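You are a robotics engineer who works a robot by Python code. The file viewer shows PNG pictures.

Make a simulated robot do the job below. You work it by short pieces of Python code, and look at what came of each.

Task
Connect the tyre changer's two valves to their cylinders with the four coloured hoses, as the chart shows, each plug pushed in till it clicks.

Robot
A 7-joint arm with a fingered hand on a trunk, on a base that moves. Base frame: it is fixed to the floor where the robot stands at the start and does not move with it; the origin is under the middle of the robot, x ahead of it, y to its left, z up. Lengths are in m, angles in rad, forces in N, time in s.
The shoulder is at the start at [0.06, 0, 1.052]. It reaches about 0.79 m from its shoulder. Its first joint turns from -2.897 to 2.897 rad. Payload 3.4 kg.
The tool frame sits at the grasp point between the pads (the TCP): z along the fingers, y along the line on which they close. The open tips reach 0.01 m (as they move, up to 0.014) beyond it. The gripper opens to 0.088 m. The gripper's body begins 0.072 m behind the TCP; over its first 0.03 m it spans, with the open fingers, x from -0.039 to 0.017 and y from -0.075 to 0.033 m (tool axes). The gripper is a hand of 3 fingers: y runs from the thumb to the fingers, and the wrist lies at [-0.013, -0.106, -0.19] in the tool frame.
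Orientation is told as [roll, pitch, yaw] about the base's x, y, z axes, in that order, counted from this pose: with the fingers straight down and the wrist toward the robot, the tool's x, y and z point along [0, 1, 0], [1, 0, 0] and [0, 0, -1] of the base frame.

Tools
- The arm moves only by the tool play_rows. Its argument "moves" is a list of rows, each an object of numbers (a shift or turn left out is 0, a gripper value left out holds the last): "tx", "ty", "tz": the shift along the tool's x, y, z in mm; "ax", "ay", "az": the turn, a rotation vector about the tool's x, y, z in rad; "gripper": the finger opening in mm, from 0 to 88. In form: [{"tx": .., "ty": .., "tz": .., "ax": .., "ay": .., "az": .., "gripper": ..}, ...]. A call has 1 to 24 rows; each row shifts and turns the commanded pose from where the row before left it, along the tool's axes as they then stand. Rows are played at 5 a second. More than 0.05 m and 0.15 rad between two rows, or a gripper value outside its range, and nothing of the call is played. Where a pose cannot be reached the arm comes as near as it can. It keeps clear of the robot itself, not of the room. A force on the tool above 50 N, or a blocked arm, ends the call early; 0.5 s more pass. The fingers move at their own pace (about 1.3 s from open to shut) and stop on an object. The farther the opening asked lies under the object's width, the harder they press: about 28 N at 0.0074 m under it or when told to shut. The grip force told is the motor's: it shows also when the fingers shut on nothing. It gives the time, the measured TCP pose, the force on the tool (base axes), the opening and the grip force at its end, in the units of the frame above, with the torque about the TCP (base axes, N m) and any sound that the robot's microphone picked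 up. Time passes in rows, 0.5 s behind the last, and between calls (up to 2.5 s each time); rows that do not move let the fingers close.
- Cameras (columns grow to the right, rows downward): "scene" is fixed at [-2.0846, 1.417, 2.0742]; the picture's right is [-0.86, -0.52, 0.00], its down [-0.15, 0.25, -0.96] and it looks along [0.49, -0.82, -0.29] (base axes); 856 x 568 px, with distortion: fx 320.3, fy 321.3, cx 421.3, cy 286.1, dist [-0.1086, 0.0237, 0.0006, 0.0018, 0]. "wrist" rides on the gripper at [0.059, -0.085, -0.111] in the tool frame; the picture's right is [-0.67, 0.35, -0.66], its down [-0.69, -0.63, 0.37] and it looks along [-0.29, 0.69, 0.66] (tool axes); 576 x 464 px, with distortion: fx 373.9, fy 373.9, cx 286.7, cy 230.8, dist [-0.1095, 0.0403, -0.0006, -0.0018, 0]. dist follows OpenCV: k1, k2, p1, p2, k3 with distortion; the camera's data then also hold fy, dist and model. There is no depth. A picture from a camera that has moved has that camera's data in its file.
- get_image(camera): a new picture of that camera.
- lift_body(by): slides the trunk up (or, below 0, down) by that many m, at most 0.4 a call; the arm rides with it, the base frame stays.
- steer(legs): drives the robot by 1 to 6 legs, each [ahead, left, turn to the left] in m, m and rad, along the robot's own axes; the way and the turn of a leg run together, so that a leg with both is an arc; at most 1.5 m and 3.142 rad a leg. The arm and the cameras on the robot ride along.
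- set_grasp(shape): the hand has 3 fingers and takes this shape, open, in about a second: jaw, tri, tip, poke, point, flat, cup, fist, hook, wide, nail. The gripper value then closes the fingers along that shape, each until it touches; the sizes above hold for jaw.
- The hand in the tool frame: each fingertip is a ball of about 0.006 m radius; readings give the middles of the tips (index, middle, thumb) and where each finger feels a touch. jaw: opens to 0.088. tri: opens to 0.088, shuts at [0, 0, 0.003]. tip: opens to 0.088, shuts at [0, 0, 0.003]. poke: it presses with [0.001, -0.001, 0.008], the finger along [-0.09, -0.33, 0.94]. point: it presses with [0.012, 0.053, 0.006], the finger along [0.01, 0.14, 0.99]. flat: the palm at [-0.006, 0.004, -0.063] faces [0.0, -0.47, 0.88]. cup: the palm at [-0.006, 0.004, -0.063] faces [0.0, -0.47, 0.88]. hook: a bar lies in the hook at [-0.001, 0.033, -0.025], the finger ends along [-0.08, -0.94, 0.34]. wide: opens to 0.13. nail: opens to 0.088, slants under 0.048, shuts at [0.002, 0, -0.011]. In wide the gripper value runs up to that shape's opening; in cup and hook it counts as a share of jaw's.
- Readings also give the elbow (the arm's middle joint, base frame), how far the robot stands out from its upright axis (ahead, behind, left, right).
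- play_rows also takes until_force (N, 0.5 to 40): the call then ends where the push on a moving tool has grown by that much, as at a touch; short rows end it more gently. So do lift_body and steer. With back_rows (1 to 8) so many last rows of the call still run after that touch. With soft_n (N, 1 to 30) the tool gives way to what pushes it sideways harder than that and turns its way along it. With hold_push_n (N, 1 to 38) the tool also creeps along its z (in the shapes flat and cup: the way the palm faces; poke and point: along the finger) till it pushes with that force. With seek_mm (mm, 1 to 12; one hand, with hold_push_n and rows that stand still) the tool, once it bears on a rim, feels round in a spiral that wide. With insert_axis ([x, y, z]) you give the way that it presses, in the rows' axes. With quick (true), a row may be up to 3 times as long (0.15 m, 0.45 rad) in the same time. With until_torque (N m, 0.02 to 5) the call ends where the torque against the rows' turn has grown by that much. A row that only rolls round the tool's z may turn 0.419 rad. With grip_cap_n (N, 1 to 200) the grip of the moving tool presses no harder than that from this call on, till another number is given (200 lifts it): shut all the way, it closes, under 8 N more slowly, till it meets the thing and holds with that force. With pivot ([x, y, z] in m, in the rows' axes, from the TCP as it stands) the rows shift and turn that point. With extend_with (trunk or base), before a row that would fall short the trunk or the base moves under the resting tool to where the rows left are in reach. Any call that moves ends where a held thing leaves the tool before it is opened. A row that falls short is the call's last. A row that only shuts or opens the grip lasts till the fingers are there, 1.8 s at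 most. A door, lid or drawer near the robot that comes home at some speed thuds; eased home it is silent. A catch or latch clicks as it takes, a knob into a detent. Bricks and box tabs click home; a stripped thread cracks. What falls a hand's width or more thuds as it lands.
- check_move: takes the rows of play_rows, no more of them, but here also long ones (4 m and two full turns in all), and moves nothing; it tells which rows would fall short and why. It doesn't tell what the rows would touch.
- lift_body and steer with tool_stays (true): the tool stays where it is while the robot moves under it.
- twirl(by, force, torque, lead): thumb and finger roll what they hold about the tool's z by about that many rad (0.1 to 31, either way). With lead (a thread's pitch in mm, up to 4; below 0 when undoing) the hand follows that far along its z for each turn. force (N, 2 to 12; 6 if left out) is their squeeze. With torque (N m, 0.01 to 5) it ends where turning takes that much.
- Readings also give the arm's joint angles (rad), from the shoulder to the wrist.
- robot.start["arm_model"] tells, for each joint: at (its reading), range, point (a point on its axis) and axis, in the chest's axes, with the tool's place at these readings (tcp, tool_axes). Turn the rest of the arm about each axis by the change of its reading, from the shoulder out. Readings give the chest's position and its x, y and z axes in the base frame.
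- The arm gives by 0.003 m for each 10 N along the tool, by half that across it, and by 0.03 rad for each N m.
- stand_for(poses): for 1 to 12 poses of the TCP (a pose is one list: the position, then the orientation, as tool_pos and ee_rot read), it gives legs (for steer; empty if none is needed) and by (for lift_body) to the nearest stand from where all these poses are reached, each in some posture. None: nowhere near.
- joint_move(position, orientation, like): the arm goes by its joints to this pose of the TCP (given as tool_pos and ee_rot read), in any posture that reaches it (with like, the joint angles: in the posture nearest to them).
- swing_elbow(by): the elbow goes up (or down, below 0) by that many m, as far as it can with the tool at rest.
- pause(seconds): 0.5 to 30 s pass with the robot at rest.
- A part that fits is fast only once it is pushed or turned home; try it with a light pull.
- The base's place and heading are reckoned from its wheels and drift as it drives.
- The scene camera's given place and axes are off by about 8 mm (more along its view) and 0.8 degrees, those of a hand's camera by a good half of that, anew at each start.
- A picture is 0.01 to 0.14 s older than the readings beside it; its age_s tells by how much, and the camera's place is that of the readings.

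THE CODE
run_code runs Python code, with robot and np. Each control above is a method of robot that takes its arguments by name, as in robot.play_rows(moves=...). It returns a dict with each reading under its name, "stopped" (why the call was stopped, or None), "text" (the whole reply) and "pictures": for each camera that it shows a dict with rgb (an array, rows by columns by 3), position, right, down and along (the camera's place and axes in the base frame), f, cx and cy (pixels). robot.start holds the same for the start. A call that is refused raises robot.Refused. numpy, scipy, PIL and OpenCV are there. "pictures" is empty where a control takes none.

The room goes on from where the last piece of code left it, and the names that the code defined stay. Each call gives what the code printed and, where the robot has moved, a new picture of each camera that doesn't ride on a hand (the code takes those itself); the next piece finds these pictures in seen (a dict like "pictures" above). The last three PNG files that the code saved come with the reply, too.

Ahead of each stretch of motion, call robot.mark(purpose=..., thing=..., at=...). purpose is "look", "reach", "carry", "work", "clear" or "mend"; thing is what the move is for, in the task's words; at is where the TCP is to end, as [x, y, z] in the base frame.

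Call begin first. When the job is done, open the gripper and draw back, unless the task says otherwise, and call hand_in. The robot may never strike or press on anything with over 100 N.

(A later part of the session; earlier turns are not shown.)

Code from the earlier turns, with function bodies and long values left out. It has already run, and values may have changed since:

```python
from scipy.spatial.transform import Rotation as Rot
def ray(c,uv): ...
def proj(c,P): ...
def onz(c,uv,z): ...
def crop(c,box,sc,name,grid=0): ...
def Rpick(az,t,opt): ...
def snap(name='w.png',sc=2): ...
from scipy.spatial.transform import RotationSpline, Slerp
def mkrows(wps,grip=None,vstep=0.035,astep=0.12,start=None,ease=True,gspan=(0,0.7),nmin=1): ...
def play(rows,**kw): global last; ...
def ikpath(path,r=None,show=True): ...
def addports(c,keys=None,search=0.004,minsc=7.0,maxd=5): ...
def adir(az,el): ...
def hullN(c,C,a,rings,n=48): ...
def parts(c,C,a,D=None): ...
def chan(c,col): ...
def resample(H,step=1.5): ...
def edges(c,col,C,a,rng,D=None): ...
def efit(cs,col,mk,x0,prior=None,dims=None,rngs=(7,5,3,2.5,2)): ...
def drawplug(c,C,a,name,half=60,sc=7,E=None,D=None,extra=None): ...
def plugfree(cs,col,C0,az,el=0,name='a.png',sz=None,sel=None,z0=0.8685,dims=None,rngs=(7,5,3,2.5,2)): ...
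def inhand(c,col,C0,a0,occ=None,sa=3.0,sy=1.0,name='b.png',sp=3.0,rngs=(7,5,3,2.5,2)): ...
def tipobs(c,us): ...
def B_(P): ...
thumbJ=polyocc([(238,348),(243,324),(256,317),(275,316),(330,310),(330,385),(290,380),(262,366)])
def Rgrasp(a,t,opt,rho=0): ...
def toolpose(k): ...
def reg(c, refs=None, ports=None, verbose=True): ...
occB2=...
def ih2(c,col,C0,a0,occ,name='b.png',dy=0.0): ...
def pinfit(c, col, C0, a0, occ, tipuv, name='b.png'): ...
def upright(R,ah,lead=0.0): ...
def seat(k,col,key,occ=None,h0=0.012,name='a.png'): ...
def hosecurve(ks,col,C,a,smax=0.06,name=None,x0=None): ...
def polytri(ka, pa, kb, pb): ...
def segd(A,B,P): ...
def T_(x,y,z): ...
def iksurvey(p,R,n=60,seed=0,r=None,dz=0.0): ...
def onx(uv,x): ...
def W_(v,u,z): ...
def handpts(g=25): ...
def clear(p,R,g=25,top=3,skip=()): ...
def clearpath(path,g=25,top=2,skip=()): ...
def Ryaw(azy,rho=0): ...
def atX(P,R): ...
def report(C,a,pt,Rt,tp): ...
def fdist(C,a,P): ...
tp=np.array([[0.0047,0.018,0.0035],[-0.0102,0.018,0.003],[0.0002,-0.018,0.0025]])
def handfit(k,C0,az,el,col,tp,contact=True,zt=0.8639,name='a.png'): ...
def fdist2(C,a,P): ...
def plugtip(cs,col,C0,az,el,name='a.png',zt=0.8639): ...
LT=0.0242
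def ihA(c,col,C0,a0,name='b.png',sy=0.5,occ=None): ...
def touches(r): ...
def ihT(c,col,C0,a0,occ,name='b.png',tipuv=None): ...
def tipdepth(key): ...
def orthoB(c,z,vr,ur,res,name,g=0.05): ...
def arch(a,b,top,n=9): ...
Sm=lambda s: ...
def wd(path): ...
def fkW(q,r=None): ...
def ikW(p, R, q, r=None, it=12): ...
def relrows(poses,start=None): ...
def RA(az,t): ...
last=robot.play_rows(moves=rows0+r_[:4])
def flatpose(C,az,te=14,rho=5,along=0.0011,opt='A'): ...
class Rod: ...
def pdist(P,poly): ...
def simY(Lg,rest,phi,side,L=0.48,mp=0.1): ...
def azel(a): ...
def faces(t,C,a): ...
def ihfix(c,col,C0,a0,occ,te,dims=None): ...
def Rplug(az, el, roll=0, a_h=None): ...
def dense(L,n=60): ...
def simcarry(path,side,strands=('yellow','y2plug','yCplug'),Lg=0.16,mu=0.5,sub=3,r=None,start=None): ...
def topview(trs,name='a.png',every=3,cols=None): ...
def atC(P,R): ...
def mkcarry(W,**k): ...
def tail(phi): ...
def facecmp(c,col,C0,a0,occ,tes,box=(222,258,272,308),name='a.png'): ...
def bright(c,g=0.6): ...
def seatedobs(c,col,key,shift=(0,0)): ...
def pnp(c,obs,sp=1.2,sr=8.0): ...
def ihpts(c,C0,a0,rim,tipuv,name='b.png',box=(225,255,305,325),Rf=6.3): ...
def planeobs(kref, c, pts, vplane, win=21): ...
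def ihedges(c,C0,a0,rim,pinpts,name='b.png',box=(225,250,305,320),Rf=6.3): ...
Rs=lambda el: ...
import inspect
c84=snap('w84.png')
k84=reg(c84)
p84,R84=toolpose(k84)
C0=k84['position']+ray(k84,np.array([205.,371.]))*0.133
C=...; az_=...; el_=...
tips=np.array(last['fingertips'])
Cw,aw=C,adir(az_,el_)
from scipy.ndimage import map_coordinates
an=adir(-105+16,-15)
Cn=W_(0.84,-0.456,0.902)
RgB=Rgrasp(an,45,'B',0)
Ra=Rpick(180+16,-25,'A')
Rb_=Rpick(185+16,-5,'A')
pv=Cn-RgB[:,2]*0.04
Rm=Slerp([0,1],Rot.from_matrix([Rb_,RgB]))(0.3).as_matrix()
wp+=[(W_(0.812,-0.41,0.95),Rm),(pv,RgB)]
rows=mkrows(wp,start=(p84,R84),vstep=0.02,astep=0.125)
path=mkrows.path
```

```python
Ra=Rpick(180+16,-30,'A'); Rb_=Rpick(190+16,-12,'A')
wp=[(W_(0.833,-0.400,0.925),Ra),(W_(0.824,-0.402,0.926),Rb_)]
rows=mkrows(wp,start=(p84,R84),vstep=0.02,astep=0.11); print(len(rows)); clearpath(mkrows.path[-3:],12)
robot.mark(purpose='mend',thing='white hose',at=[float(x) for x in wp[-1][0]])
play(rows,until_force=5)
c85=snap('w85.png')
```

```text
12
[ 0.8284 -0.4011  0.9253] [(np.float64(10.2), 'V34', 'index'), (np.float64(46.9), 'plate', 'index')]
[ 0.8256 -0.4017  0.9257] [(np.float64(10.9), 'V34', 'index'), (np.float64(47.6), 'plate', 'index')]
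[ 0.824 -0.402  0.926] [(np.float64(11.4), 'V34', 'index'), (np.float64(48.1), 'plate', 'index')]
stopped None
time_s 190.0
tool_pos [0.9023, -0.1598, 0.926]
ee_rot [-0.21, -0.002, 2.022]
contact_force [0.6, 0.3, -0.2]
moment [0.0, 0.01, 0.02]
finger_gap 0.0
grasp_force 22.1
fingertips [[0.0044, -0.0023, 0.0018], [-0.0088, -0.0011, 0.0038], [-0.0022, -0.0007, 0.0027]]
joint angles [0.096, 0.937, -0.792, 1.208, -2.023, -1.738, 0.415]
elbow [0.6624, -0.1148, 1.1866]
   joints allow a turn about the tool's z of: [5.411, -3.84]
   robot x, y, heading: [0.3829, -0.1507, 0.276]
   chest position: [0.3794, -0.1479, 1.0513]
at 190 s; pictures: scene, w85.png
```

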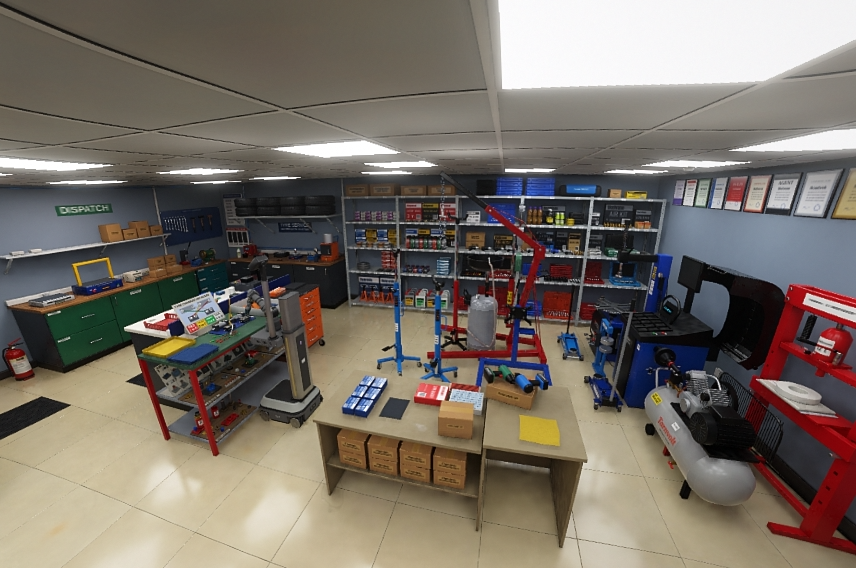

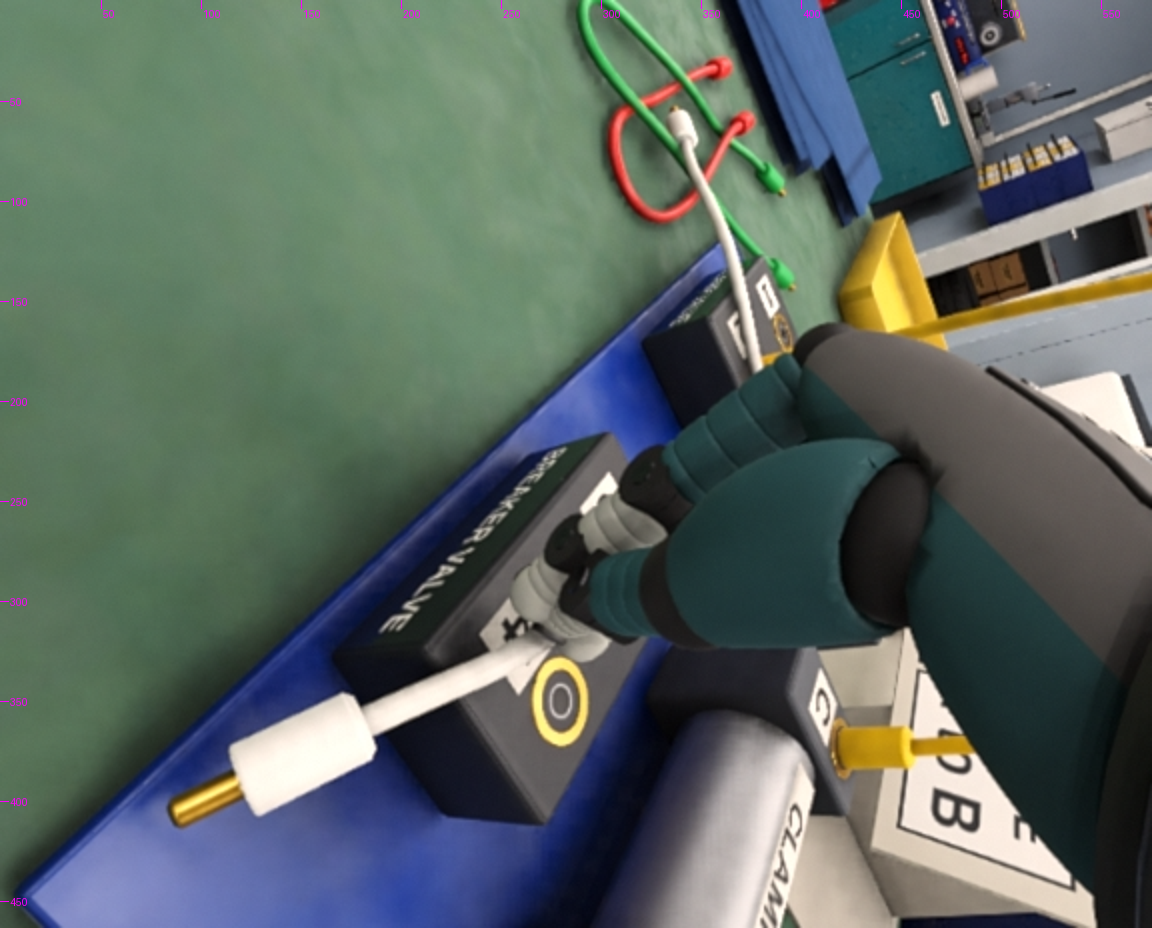

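```python
addports(c85,['p4'],maxd=12); k85=reg(c85); p85,R85=toolpose(k85)
C0=k85['position']+ray(k85,np.array([151.,377.]))*0.14
C,az_,el_=plugfree(k85,'white',C0,-111+16,-20,name='a.png'); print(B_(C),az_-16,el_, 'tip',B_(C+LT*adir(az_,el_)))
Cw,aw=C,adir(az_,el_)
for s_ in (0.012,0.02,0.03,0.04,0.05,0.06):
    P=Cw-s_*aw; print(s_,B_(P),proj(k85,P).round(0))
print(B_(onz(k85,np.array([265.,323.]),0.9075)),B_(onz(k85,np.array([240.,335.]),0.9075)))
crop(c85,(270,0,430,200),6,'b.png',20)
```

```text
p4 [280.2 350. ] [ 3.2 -5.2] 8.97 10.7 True
reg [ 1.  -1.2 -0.7 -1.5 -1.1 -0.9] [93, 40, 48, 101] 1 tool [ 0.9029 -0.1606  0.9265] read [ 0.9023 -0.1598  0.926 ]
plug [ 0.9102 -0.2075  0.8959] az -86.7 el -33.1 err 0.2 []
[ 0.8177 -0.4504  0.8959] -102.6543415515375 -33.12939261232699 tip [ 0.8133 -0.4702  0.8827]
0.012 [ 0.8199 -0.4406  0.9025] [184. 360.]
0.02 [ 0.8214 -0.434   0.9068] [203. 350.]
0.03 [ 0.8232 -0.4259  0.9123] [227. 339.]
0.04 [ 0.8251 -0.4177  0.9178] [250. 327.]
0.05 [ 0.8269 -0.4095  0.9232] [272. 316.]
0.06 [ 0.8288 -0.4014  0.9287] [293. 306.]
[ 0.8371 -0.4004  0.9075] [ 0.8301 -0.416   0.9075]
at 190 s; pictures: a.png, b.png
```

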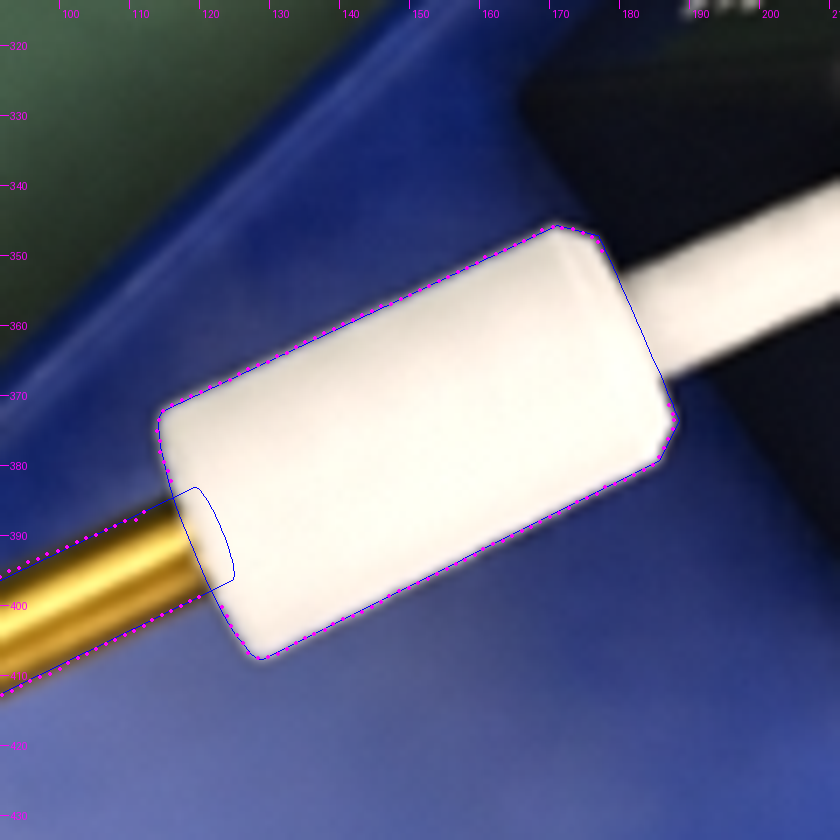

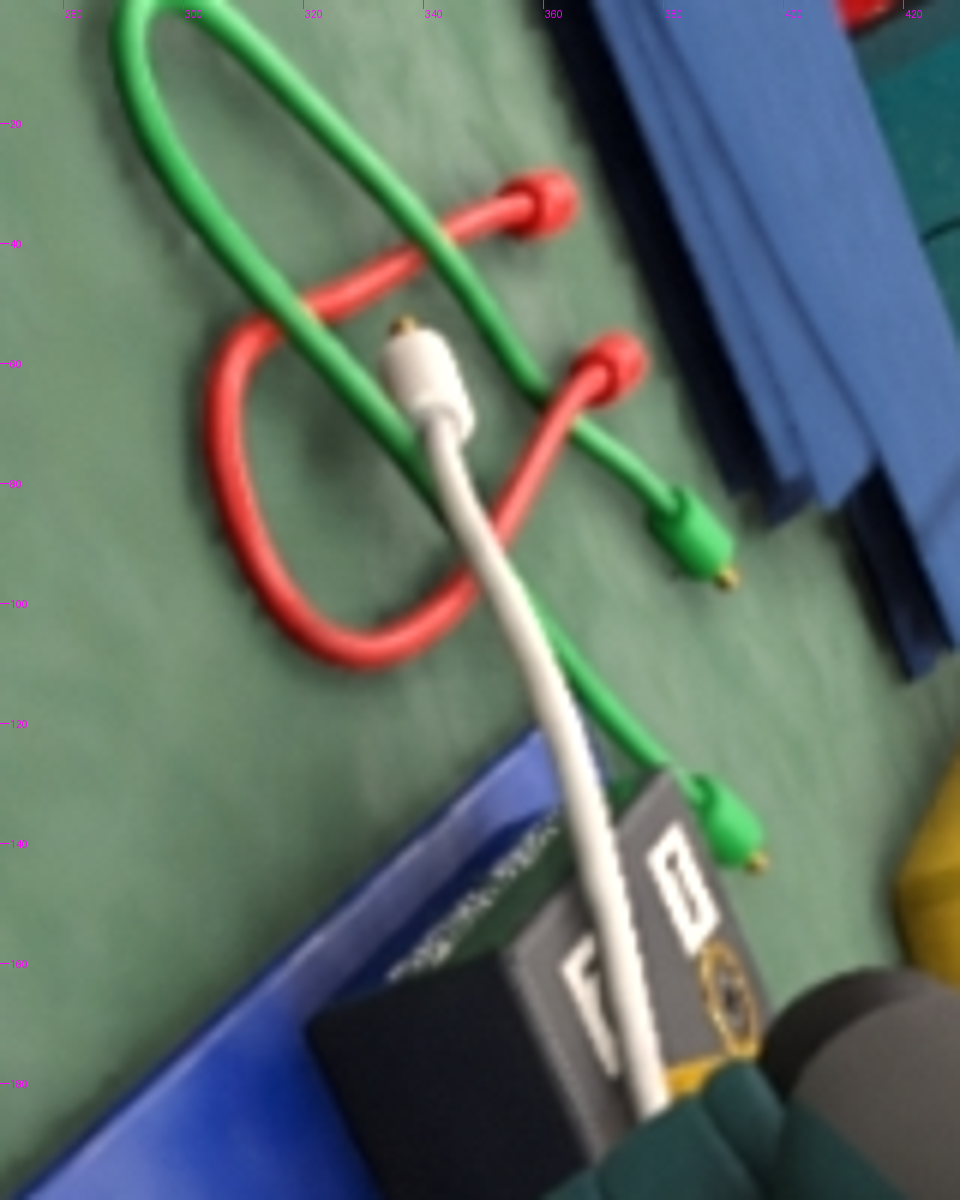

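```python
crop(c85,(180,260,340,380),7,'a.png',20)
G=c85['rgb'].astype(float).mean(2)
def hw(k,G,u,v,dirv):
    n=np.array([-dirv[1],dirv[0]]); n=n/np.linalg.norm(n); ts=np.arange(-14,14.01,0.1); S=np.array([u,v])+ts[:,None]*n
    x=map_coordinates(G,[S[:,1],S[:,0]],order=3); g=np.gradient(x); i,j=g.argmax(),g.argmin(); A,B=ray(k,S[i]),ray(k,S[j]); return (S[i]+S[j])/2,np.arccos(A@B)
for u,v in ((190,357),(200,352),(210,348),(220,343),(230,339),(240,335),(250,331)):
    m,ang=hw(k85,G,u,v,(1,-0.43)); print(m.round(1),round(ang*374,2),[tuple(B_(k85['position']+ray(k85,m)*D/ang).round(4).tolist()) for D in (0.0052,)],round(0.0052/ang,4))
print(np.linalg.norm(Cw-0.015*aw-k85['position']),np.linalg.norm(p85-k85['position']))
print([B_(p85+R85@np.array(t)) for t in last['fingertips']],touches(last))
```

```text
[190.1 357.3] 14.34 [(0.8138, -0.4456, 0.9166)] 0.1356
[200.3 352.7] 14.17 [(0.8153, -0.4419, 0.9174)] 0.1372
[210.2 348.4] 14.27 [(0.8156, -0.4395, 0.9202)] 0.1363
[220.4 343.8] 14.17 [(0.8167, -0.4362, 0.9219)] 0.1372
[230.2 339.5] 14.16 [(0.8174, -0.4333, 0.9241)] 0.1374
[240.2 335.4] 14.04 [(0.8187, -0.4299, 0.9257)] 0.1385
[250.3 331.7] 11.7 [(0.8322, -0.4118, 0.9093)] 0.1663
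0.15157419965004426 0.1562543575759944
[array([ 0.8202, -0.4062,  0.9238]), array([ 0.8331, -0.4028,  0.9246]), array([ 0.8265, -0.4035,  0.9243])] [None, None, None]
at 190 s; pictures: a.png
```

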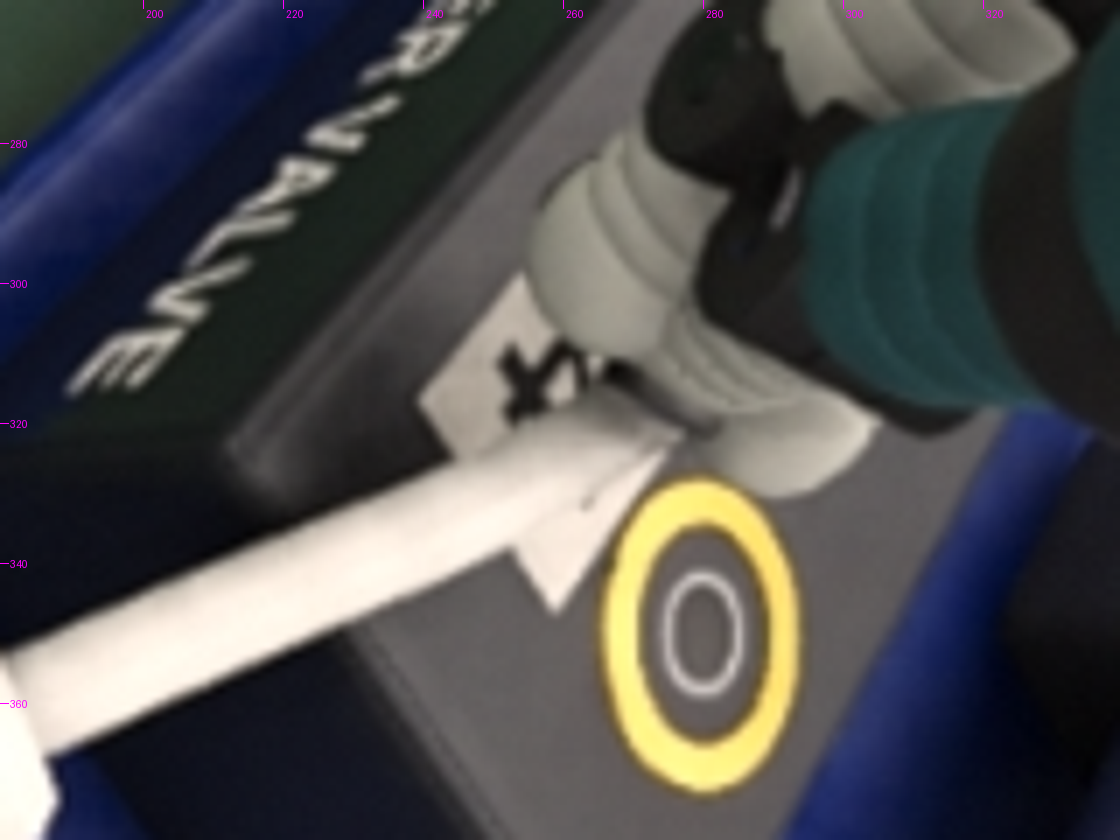

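```python
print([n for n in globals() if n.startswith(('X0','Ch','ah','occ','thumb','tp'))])
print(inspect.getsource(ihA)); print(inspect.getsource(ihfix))
Cn=Cw+ray(k85,np.array([151.,377.]))*0.004; an=aw
def graspB(C,a,te=45,rho=0,along=-0.002,deep=0.001):
    R=Rgrasp(a,te,'B',rho); n=np.cross(R.T@a,[0,1,0])*-1; n/=np.linalg.norm(n)
    X=np.array([tp[2][0],0,tp[2][2]])-along*(R.T@a)-deep*n
    return C-R@X,R
pg,Rg=graspB(Cn,an,45,0); report(Cn,an,pg,Rg,tp); print(B_(pg),clear(pg,Rg,24,4))
```

```text
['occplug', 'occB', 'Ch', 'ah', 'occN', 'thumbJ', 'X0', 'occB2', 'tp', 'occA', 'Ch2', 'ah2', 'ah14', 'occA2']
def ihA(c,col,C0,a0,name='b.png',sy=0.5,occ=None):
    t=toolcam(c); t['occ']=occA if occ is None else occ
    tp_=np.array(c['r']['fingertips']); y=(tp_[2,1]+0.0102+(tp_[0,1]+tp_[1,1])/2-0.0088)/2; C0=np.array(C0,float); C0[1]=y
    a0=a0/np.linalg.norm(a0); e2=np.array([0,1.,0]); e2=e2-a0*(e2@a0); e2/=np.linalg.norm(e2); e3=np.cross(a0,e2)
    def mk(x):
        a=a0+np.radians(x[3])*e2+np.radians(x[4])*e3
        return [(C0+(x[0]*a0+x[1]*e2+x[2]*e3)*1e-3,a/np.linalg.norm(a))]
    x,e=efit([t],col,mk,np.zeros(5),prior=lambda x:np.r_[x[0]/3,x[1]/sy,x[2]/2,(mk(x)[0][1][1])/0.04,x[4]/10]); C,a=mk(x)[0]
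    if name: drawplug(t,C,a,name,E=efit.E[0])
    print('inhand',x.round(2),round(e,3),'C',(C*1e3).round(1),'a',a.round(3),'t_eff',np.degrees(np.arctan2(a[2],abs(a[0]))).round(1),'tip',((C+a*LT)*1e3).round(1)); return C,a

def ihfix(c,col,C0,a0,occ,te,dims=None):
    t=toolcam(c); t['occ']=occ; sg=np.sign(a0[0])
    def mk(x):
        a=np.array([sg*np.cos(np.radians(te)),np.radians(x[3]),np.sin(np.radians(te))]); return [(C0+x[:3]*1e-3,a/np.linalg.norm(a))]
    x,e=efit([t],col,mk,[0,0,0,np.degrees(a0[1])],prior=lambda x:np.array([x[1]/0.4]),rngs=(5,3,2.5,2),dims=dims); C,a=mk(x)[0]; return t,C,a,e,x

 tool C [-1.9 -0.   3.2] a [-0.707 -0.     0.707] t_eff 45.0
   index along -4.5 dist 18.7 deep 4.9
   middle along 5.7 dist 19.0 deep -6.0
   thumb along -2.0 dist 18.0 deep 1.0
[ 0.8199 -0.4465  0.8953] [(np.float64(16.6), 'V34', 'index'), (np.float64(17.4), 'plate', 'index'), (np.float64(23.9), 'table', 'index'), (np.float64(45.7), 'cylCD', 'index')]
at 190 s; pictures: none, as the robot has not moved
```

```python
sl=Slerp([0,1],Rot.from_matrix([R85,Rg]))
pv=pg-Rg[:,2]*0.020
wp=[(W_(0.822,-0.405,0.942),sl(0.1).as_matrix()),(W_(0.820,-0.428,0.945),sl(0.6).as_matrix()),(pv,Rg)]
rows=mkrows(wp,start=(p85,R85),grip=25,gspan=(0.25,1),vstep=0.02,astep=0.135); path=mkrows.path
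print(len(rows)); ikpath(path[-2:]); clearpath(path[::2],25); 
print(robot.check_move(moves=rows[:24])['text'])
robot.mark(purpose='reach',thing='white hose plug',at=[float(x) for x in pg])
play(rows,until_force=5)
c86=snap('w86.png')
```

```text
17
[-0.58  0.68 -1.2   1.98 -1.69 -0.53  1.73] 0.0 0.0 elbow [ 0.57 -0.02  1.25] wrist [ 0.8  -0.18  1.11]
[-0.63  0.76 -1.26  1.98 -1.65 -0.57  1.8 ] 0.0 0.0 elbow [ 0.58 -0.    1.23] wrist [ 0.8  -0.18  1.1 ]
[ 0.8231 -0.4037  0.9321] [(np.float64(17.6), 'V34', 'index'), (np.float64(54.3), 'plate', 'index')]
[ 0.8217 -0.4064  0.9426] [(np.float64(28.1), 'V34', 'index'), (np.float64(64.8), 'plate', 'index')]
[ 0.8209 -0.4118  0.9439] [(np.float64(29.4), 'V34', 'index'), (np.float64(66.1), 'plate', 'index')]
[ 0.8204 -0.4184  0.9447] [(np.float64(30.1), 'V34', 'index'), (np.float64(66.8), 'plate', 'index')]
[ 0.8201 -0.425   0.945 ] [(np.float64(30.4), 'V34', 'index'), (np.float64(64.7), 'cylCD', 'middle')]
[ 0.82   -0.4304  0.944 ] [(np.float64(29.5), 'V34', 'index'), (np.float64(61.0), 'cylCD', 'middle')]
[ 0.8201 -0.4352  0.9365] [(np.float64(22.8), 'V34', 'index'), (np.float64(55.4), 'cylCD', 'middle')]
[ 0.8205 -0.4397  0.9241] [(np.float64(16.3), 'V34', 'index'), (np.float64(46.2), 'plate', 'index')]
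[ 0.8208 -0.4425  0.9149] [(np.float64(16.7), 'V34', 'index'), (np.float64(37.0), 'plate', 'index')]
every row is in reach
fingertips at the last pose, as now bent (base frame): [[0.907, -0.194, 0.912], [0.909, -0.208, 0.913], [0.91, -0.2, 0.913]]
stopped None
time_s 196.4
tool_pos [0.9083, -0.1978, 0.9145]
ee_rot [-0.21, -0.003, 0.063]
contact_force [0.0, -0.5, 0.9]
moment [0.0, 0.0, -0.01]
finger_gap 0.0238
grasp_force 0.0
fingertips [[0.0052, 0.0184, 0.0031], [-0.0084, 0.0186, 0.0033], [-0.0005, -0.0193, 0.0032]]
joint angles [-0.599, 0.709, -1.213, 1.988, -1.677, -0.515, 1.785]
elbow [0.5759, -0.012, 1.2426]
   joints allow a turn about the tool's z of: [0.698, -2.443]
   robot x, y, heading: [0.3829, -0.1507, 0.276]
   chest position: [0.3791, -0.1477, 1.0518]
at 196 s; pictures: scene, w86.png
```

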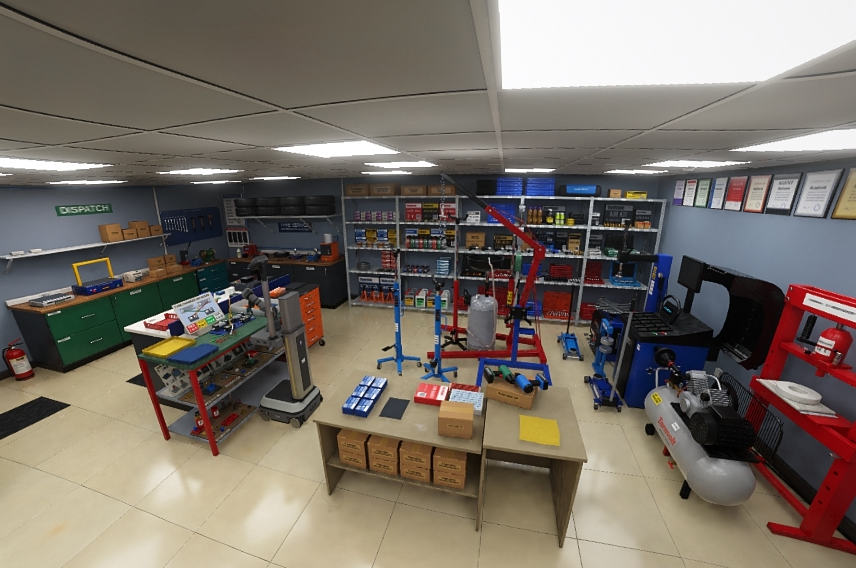

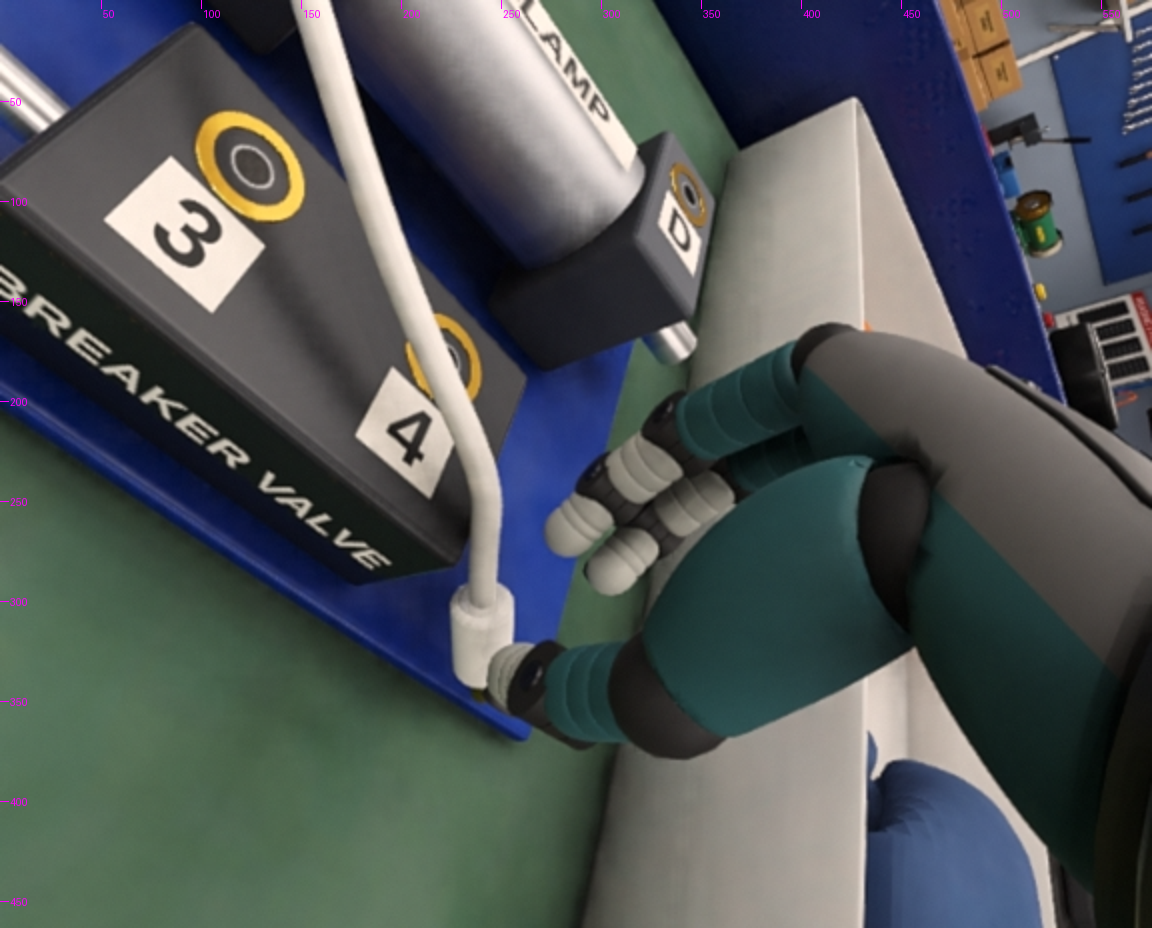

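```python
addports(c86,['p3','D'],maxd=12); k86=reg(c86); p86,R86=toolpose(k86); k86['occ']=thumbJ
C1,az1,el1=plugfree(k86,'white',Cn,-103+16,-33,name='a.png'); print(B_(C1),az1-16,el1)
C2,az2,el2=plugfree([k85,k86],'white',Cn,-103+16,-33,name='b.png'); print(B_(C2),az2-16,el2)
C3,az3,el3=plugfree([k85,k86],'white',Cn,-103+16,-33,name=None,dims=['R']); print(B_(C3),az3-16,el3)
```

```text
p3 [126.1  82.8] [-0.1 -1.3] 8.89 11.7 True
D [344.2  97. ] [-0.7 -0.6] 8.76 7.6 True
reg [-0.5 -0.5  0.2 -0.8 -0.8  0.9] [153, 19, 98] 2 tool [ 0.9101 -0.1986  0.9159] read [ 0.9083 -0.1978  0.9145]
plug [ 0.9593 -0.2385  0.8308] az -53.1 el -5.9 err 0.438 []
[ 0.8564 -0.4937  0.8308] -69.05305826038278 -5.943594369853504
plug [ 0.91   -0.2077  0.8964] az -86.3 el -33.8 err 0.205 []
[ 0.8175 -0.4505  0.8964] -102.33934751312172 -33.829111831557185
plug [ 0.9107 -0.2069  0.8944] az -86.9 el -32.4 err 0.186 [6.94]
[ 0.8184 -0.4499  0.8944] -102.87366454814241 -32.36665286568585
at 196 s; pictures: a.png, b.png
```

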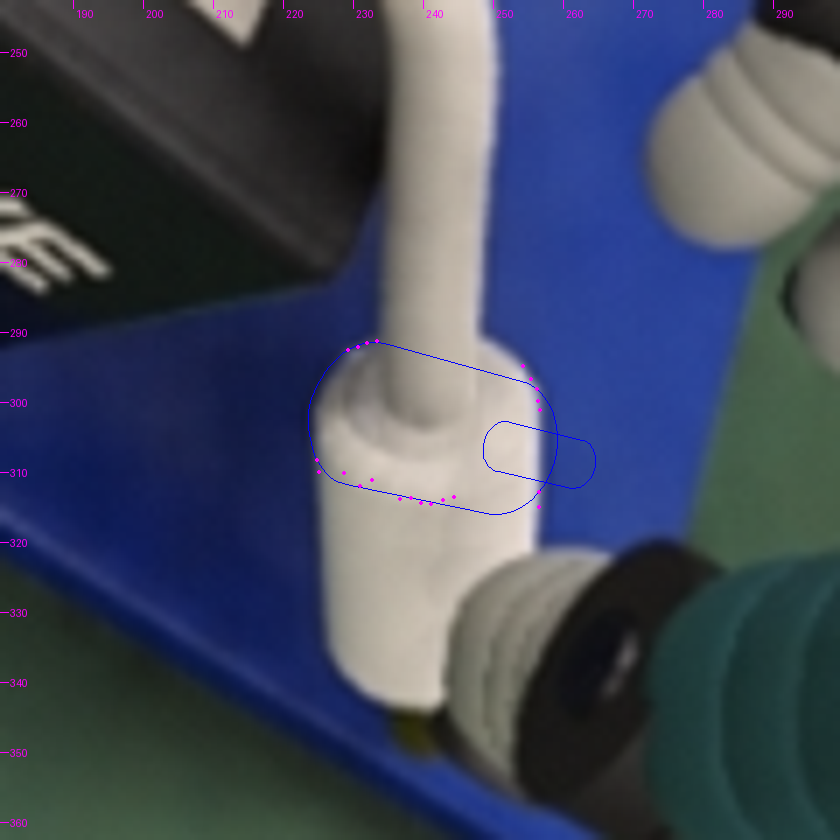

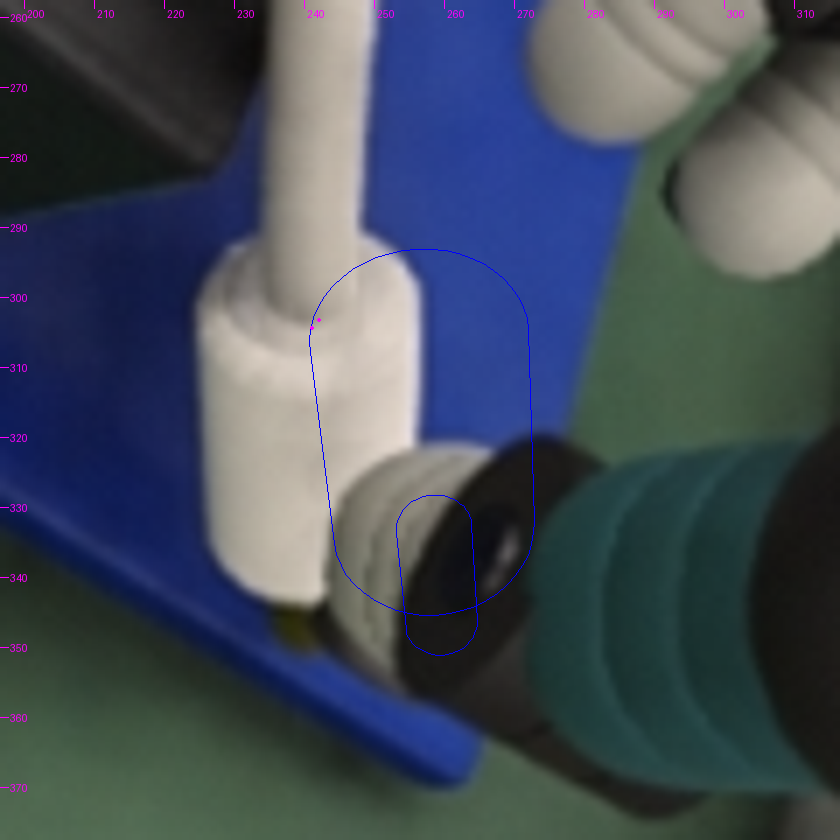

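```python
d0=np.linalg.norm(C2-k86['position'])
for dd,az,el in ((0,-105,-35),(0.005,-110,-40),(-0.004,-100,-30)):
    C0=k86['position']+ray(k86,np.array([240.,318.]))*(d0+dd)
    C1,az1,el1=plugfree(k86,'white',C0,az+16,el,name='a.png',rngs=(4,3,2.5,2)); print(B_(C1),az1-16,el1)
a1=adir(az1,el1)
for s_ in (0.012,0.02,0.03,0.04): P=C1-s_*a1; print(s_,B_(P),proj(k86,P).round(0))
G=c86['rgb'].astype(float).mean(2)
for u,v in ((241,285),(242,270),(242,255),(240,240)):
    m,ang=hw(k86,G,u,v,(0,1)); print(m.round(1),round(ang*374,2),B_(k86['position']+ray(k86,m)*0.0058/ang))
```

```text
plug [ 0.9057 -0.2011  0.8936] az -91.2 el -36.6 err 0.121 []
[ 0.8152 -0.443   0.8936] -107.23813844566885 -36.58231175912434
plug [ 0.9058 -0.2011  0.8936] az -91.2 el -36.6 err 0.121 []
[ 0.8152 -0.443   0.8936] -107.19670185335227 -36.62669411649533
plug [ 0.9057 -0.2011  0.8937] az -91.2 el -36.6 err 0.122 []
[ 0.8152 -0.443   0.8937] -107.20831686389866 -36.595835929175955
0.012 [ 0.818  -0.4338  0.9008] [241. 298.]
0.02 [ 0.8199 -0.4276  0.9056] [241. 286.]
0.03 [ 0.8223 -0.42    0.9116] [241. 268.]
0.04 [ 0.8247 -0.4123  0.9175] [241. 249.]
[241.5 285. ] 13.45 [ 0.8233 -0.4316  0.901 ]
[242.1 270. ] 14.39 [ 0.8236 -0.4226  0.9093]
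[243.1 255. ] 14.63 [ 0.8274 -0.4183  0.9123]
[241.5 240. ] 15.72 [ 0.8263 -0.4093  0.9199]
at 196 s; pictures: a.png
```

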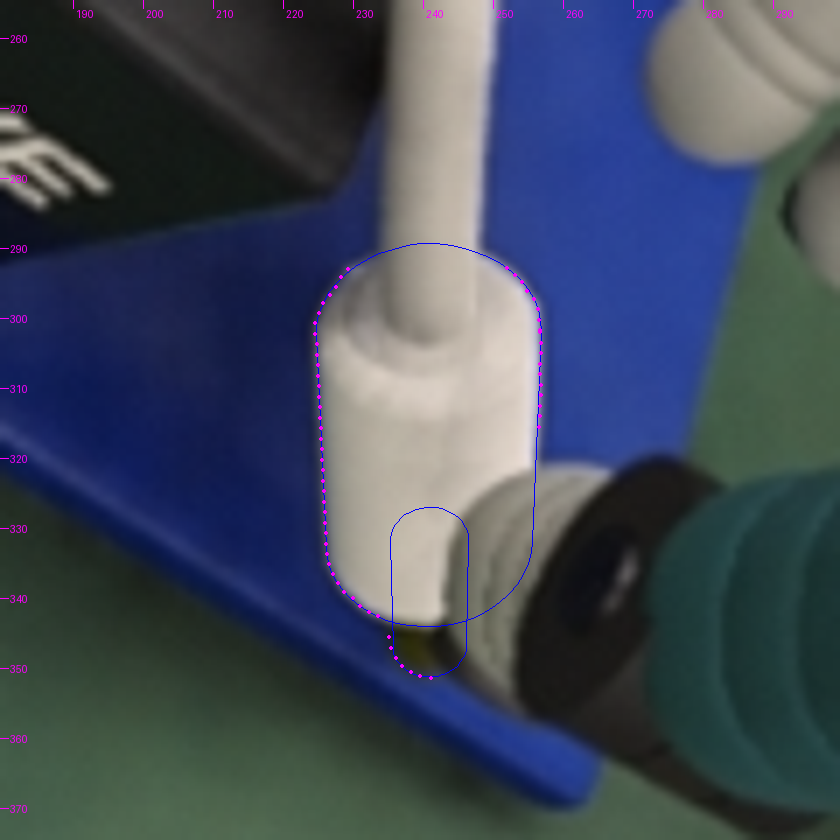

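```python
Cn=C1+ray(k86,np.array([240.,318.]))*0.001; an=a1
pg,Rg=graspB(Cn,an,45,0); print(B_(pg),clear(pg,Rg,24,4))
rows=mkrows([(pg-Rg[:,2]*0.011,Rg),(pg,Rg)],start=(p86,R86),vstep=0.008); print(len(rows))
play(rows,until_force=3)
c87=snap('w87.png'); addports(c87,['p3','p4','D'],maxd=12); k87=reg(c87); p87,R87=toolpose(k87); k87['occ']=thumbJ
C1,az1,el1=plugfree(k87,'white',Cn,np.degrees(np.arctan2(an[1],an[0])),-36.6,name='a.png',rngs=(4,3,2.5,2)); print(B_(C1),az1-16,el1)
report(C1,adir(az1,el1),p87,R87,np.array(last['fingertips'])); report(Cn,an,p87,R87,np.array(last['fingertips']))
```

```text
[ 0.8163 -0.4413  0.8959] [(np.float64(14.9), 'V34', 'index'), (np.float64(18.2), 'plate', 'index'), (np.float64(24.7), 'table', 'index'), (np.float64(49.6), 'cylCD', 'index')]
5
stopped None
time_s 197.9
tool_pos [0.906, -0.1982, 0.8956]
ee_rot [-0.143, 0.003, -0.024]
contact_force [0.3, -0.2, -0.6]
moment [0.0, -0.05, 0.01]
finger_gap 0.0238
grasp_force 0.1
fingertips [[0.0052, 0.0184, 0.0031], [-0.0084, 0.0186, 0.0033], [-0.0005, -0.0193, 0.0032]]
joint angles [-0.559, 0.735, -1.166, 2.002, -1.616, -0.508, 1.834]
elbow [0.5856, -0.015, 1.2403]
   joints allow a turn about the tool's z of: [0.524, -2.443]
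   robot x, y, heading: [0.3829, -0.1507, 0.276]
   chest position: [0.3791, -0.1477, 1.0518]
p3 [135.9  68.7] [0.3 2.7] 8.85 11.9 True
p4 [246.9 164.5] [0.2 2. ] 8.98 8.3 True
D [359.2  65.6] [-0.7  1.8] 8.72 7.8 True
reg [ 0.1  0.6  0.4  0.3 -0.8  1. ] [239, 92, 56, 14] 3 tool [ 0.9061 -0.1979  0.8965] read [ 0.906  -0.1982  0.8956]
plug [ 0.9064 -0.2014  0.8924] az -90.1 el -36.6 err 0.115 []
[ 0.8158 -0.4434  0.8924] -106.14434470443555 -36.579219799574794
 tool C [-2.9  0.4  4.5] a [-0.71   0.017  0.704] t_eff 44.7
   index along -6.4 dist 18.7 deep 4.7
   middle along 3.4 dist 18.8 deep -4.8
   thumb along -3.0 dist 19.7 deep 0.7
 tool C [-3.2  0.3  4. ] a [-0.71   0.002  0.704] t_eff 44.7
   index along -6.5 dist 18.9 deep 5.3
   middle along 3.3 dist 18.8 deep -4.2
   thumb along -2.5 dist 19.6 deep 1.3
at 198 s; pictures: scene, w87.png, a.png
```

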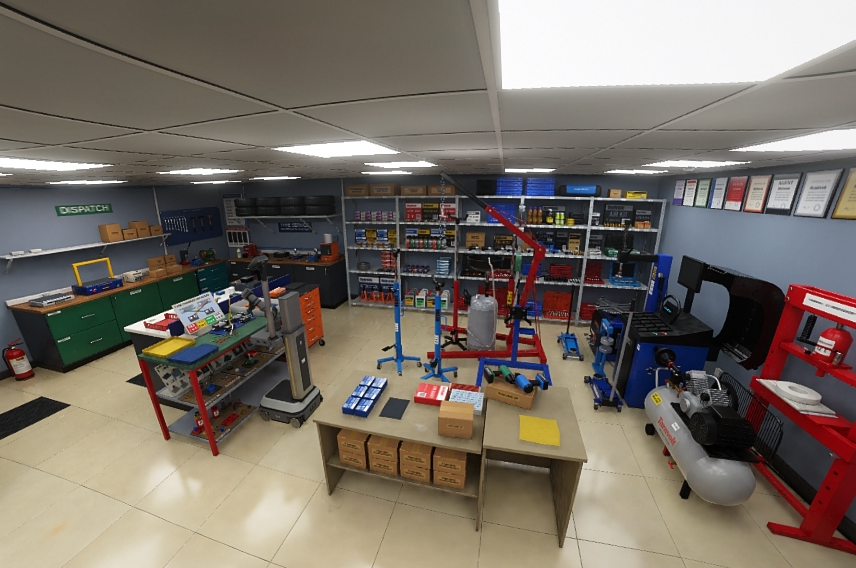

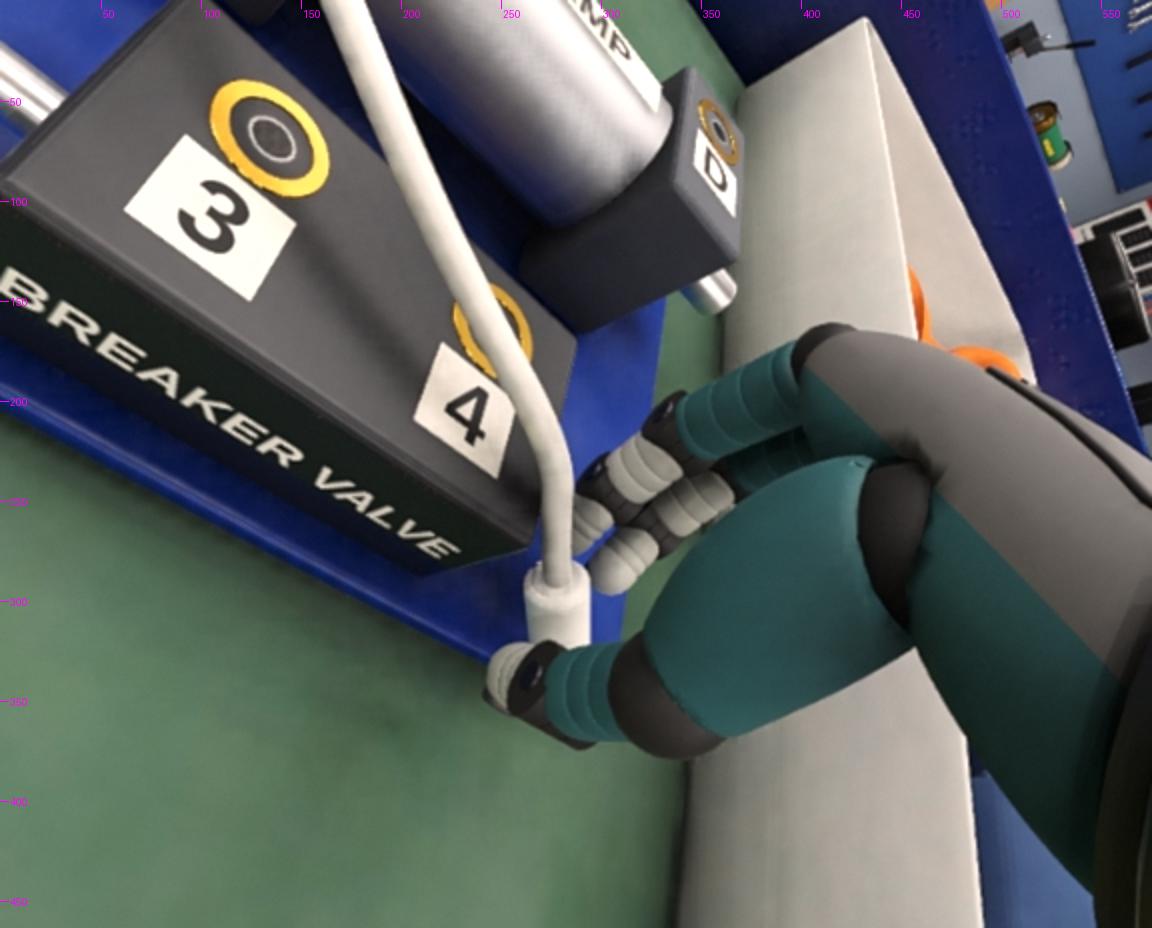

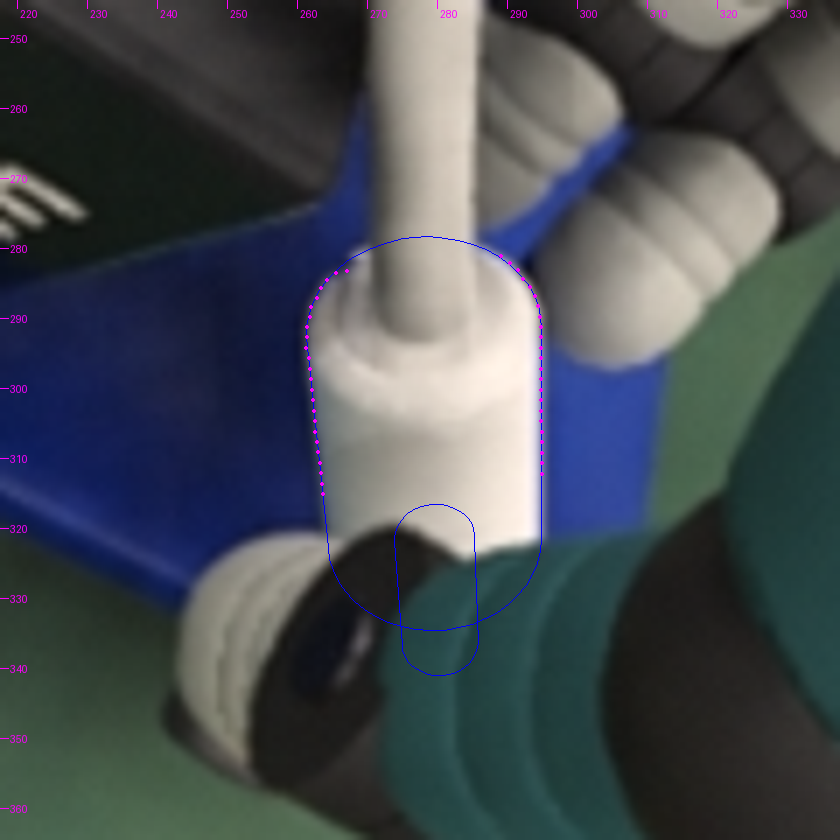

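```python
robot.mark(purpose='work',thing='white hose plug',at=[float(x) for x in p87])
play([dict(gripper=0),{}],grip_cap_n=22)
print(touches(last))
c88=snap('w88.png')
Ch,ah=ihT(c88,'white',R87.T@(C1-p87),R87.T@adir(az1,el1),occB2)
report(Ch,ah,np.zeros(3),np.eye(3),np.array(last['fingertips']))
```

```text
stopped None
time_s 199.4
tool_pos [0.9063, -0.1983, 0.8954]
ee_rot [-0.143, 0.003, -0.024]
contact_force [0.3, -0.5, 0.3]
moment [-0.05, 0.02, 0.0]
finger_gap 0.0055
grasp_force 15.1
fingertips [[0.0046, 0.0091, 0.0045], [-0.009, 0.0079, 0.0026], [-0.0005, -0.0109, 0.0023]]
joint angles [-0.559, 0.735, -1.164, 2.0, -1.614, -0.508, 1.834]
elbow [0.5856, -0.015, 1.2403]
   mean force: [0.13, -0.1, 0.07]
   touch: [[0.0055, 0.0063, 0.0032], [-0.0064, 0.0065, 0.0084], [0.0002, -0.0067, 0.0033]]
   joints allow a turn about the tool's z of: [0.524, -2.443]
   robot x, y, heading: [0.3829, -0.1507, 0.276]
   chest position: [0.3791, -0.1477, 1.0518]
[[0.0055, 0.0063, 0.0032], [-0.0064, 0.0065, 0.0084], [0.0002, -0.0067, 0.0033]]
inhand 0.396 C [-5.4 -0.   7. ] a [-0.8    0.008  0.6  ] t_eff 36.8 tip [-24.8   0.2  21.6] res [ 0.3  1.  -0.1 -0.1  1.   0.1]
 tool C [-5.4 -0.   7. ] a [-0.8    0.008  0.6  ] t_eff 36.8
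   index along -9.5 dist 10.0 deep 4.0
   middle along 0.3 dist 9.7 deep -5.7
   thumb along -6.9 dist 10.9 deep -0.8
at 199 s; pictures: scene, w88.png, b.png
```

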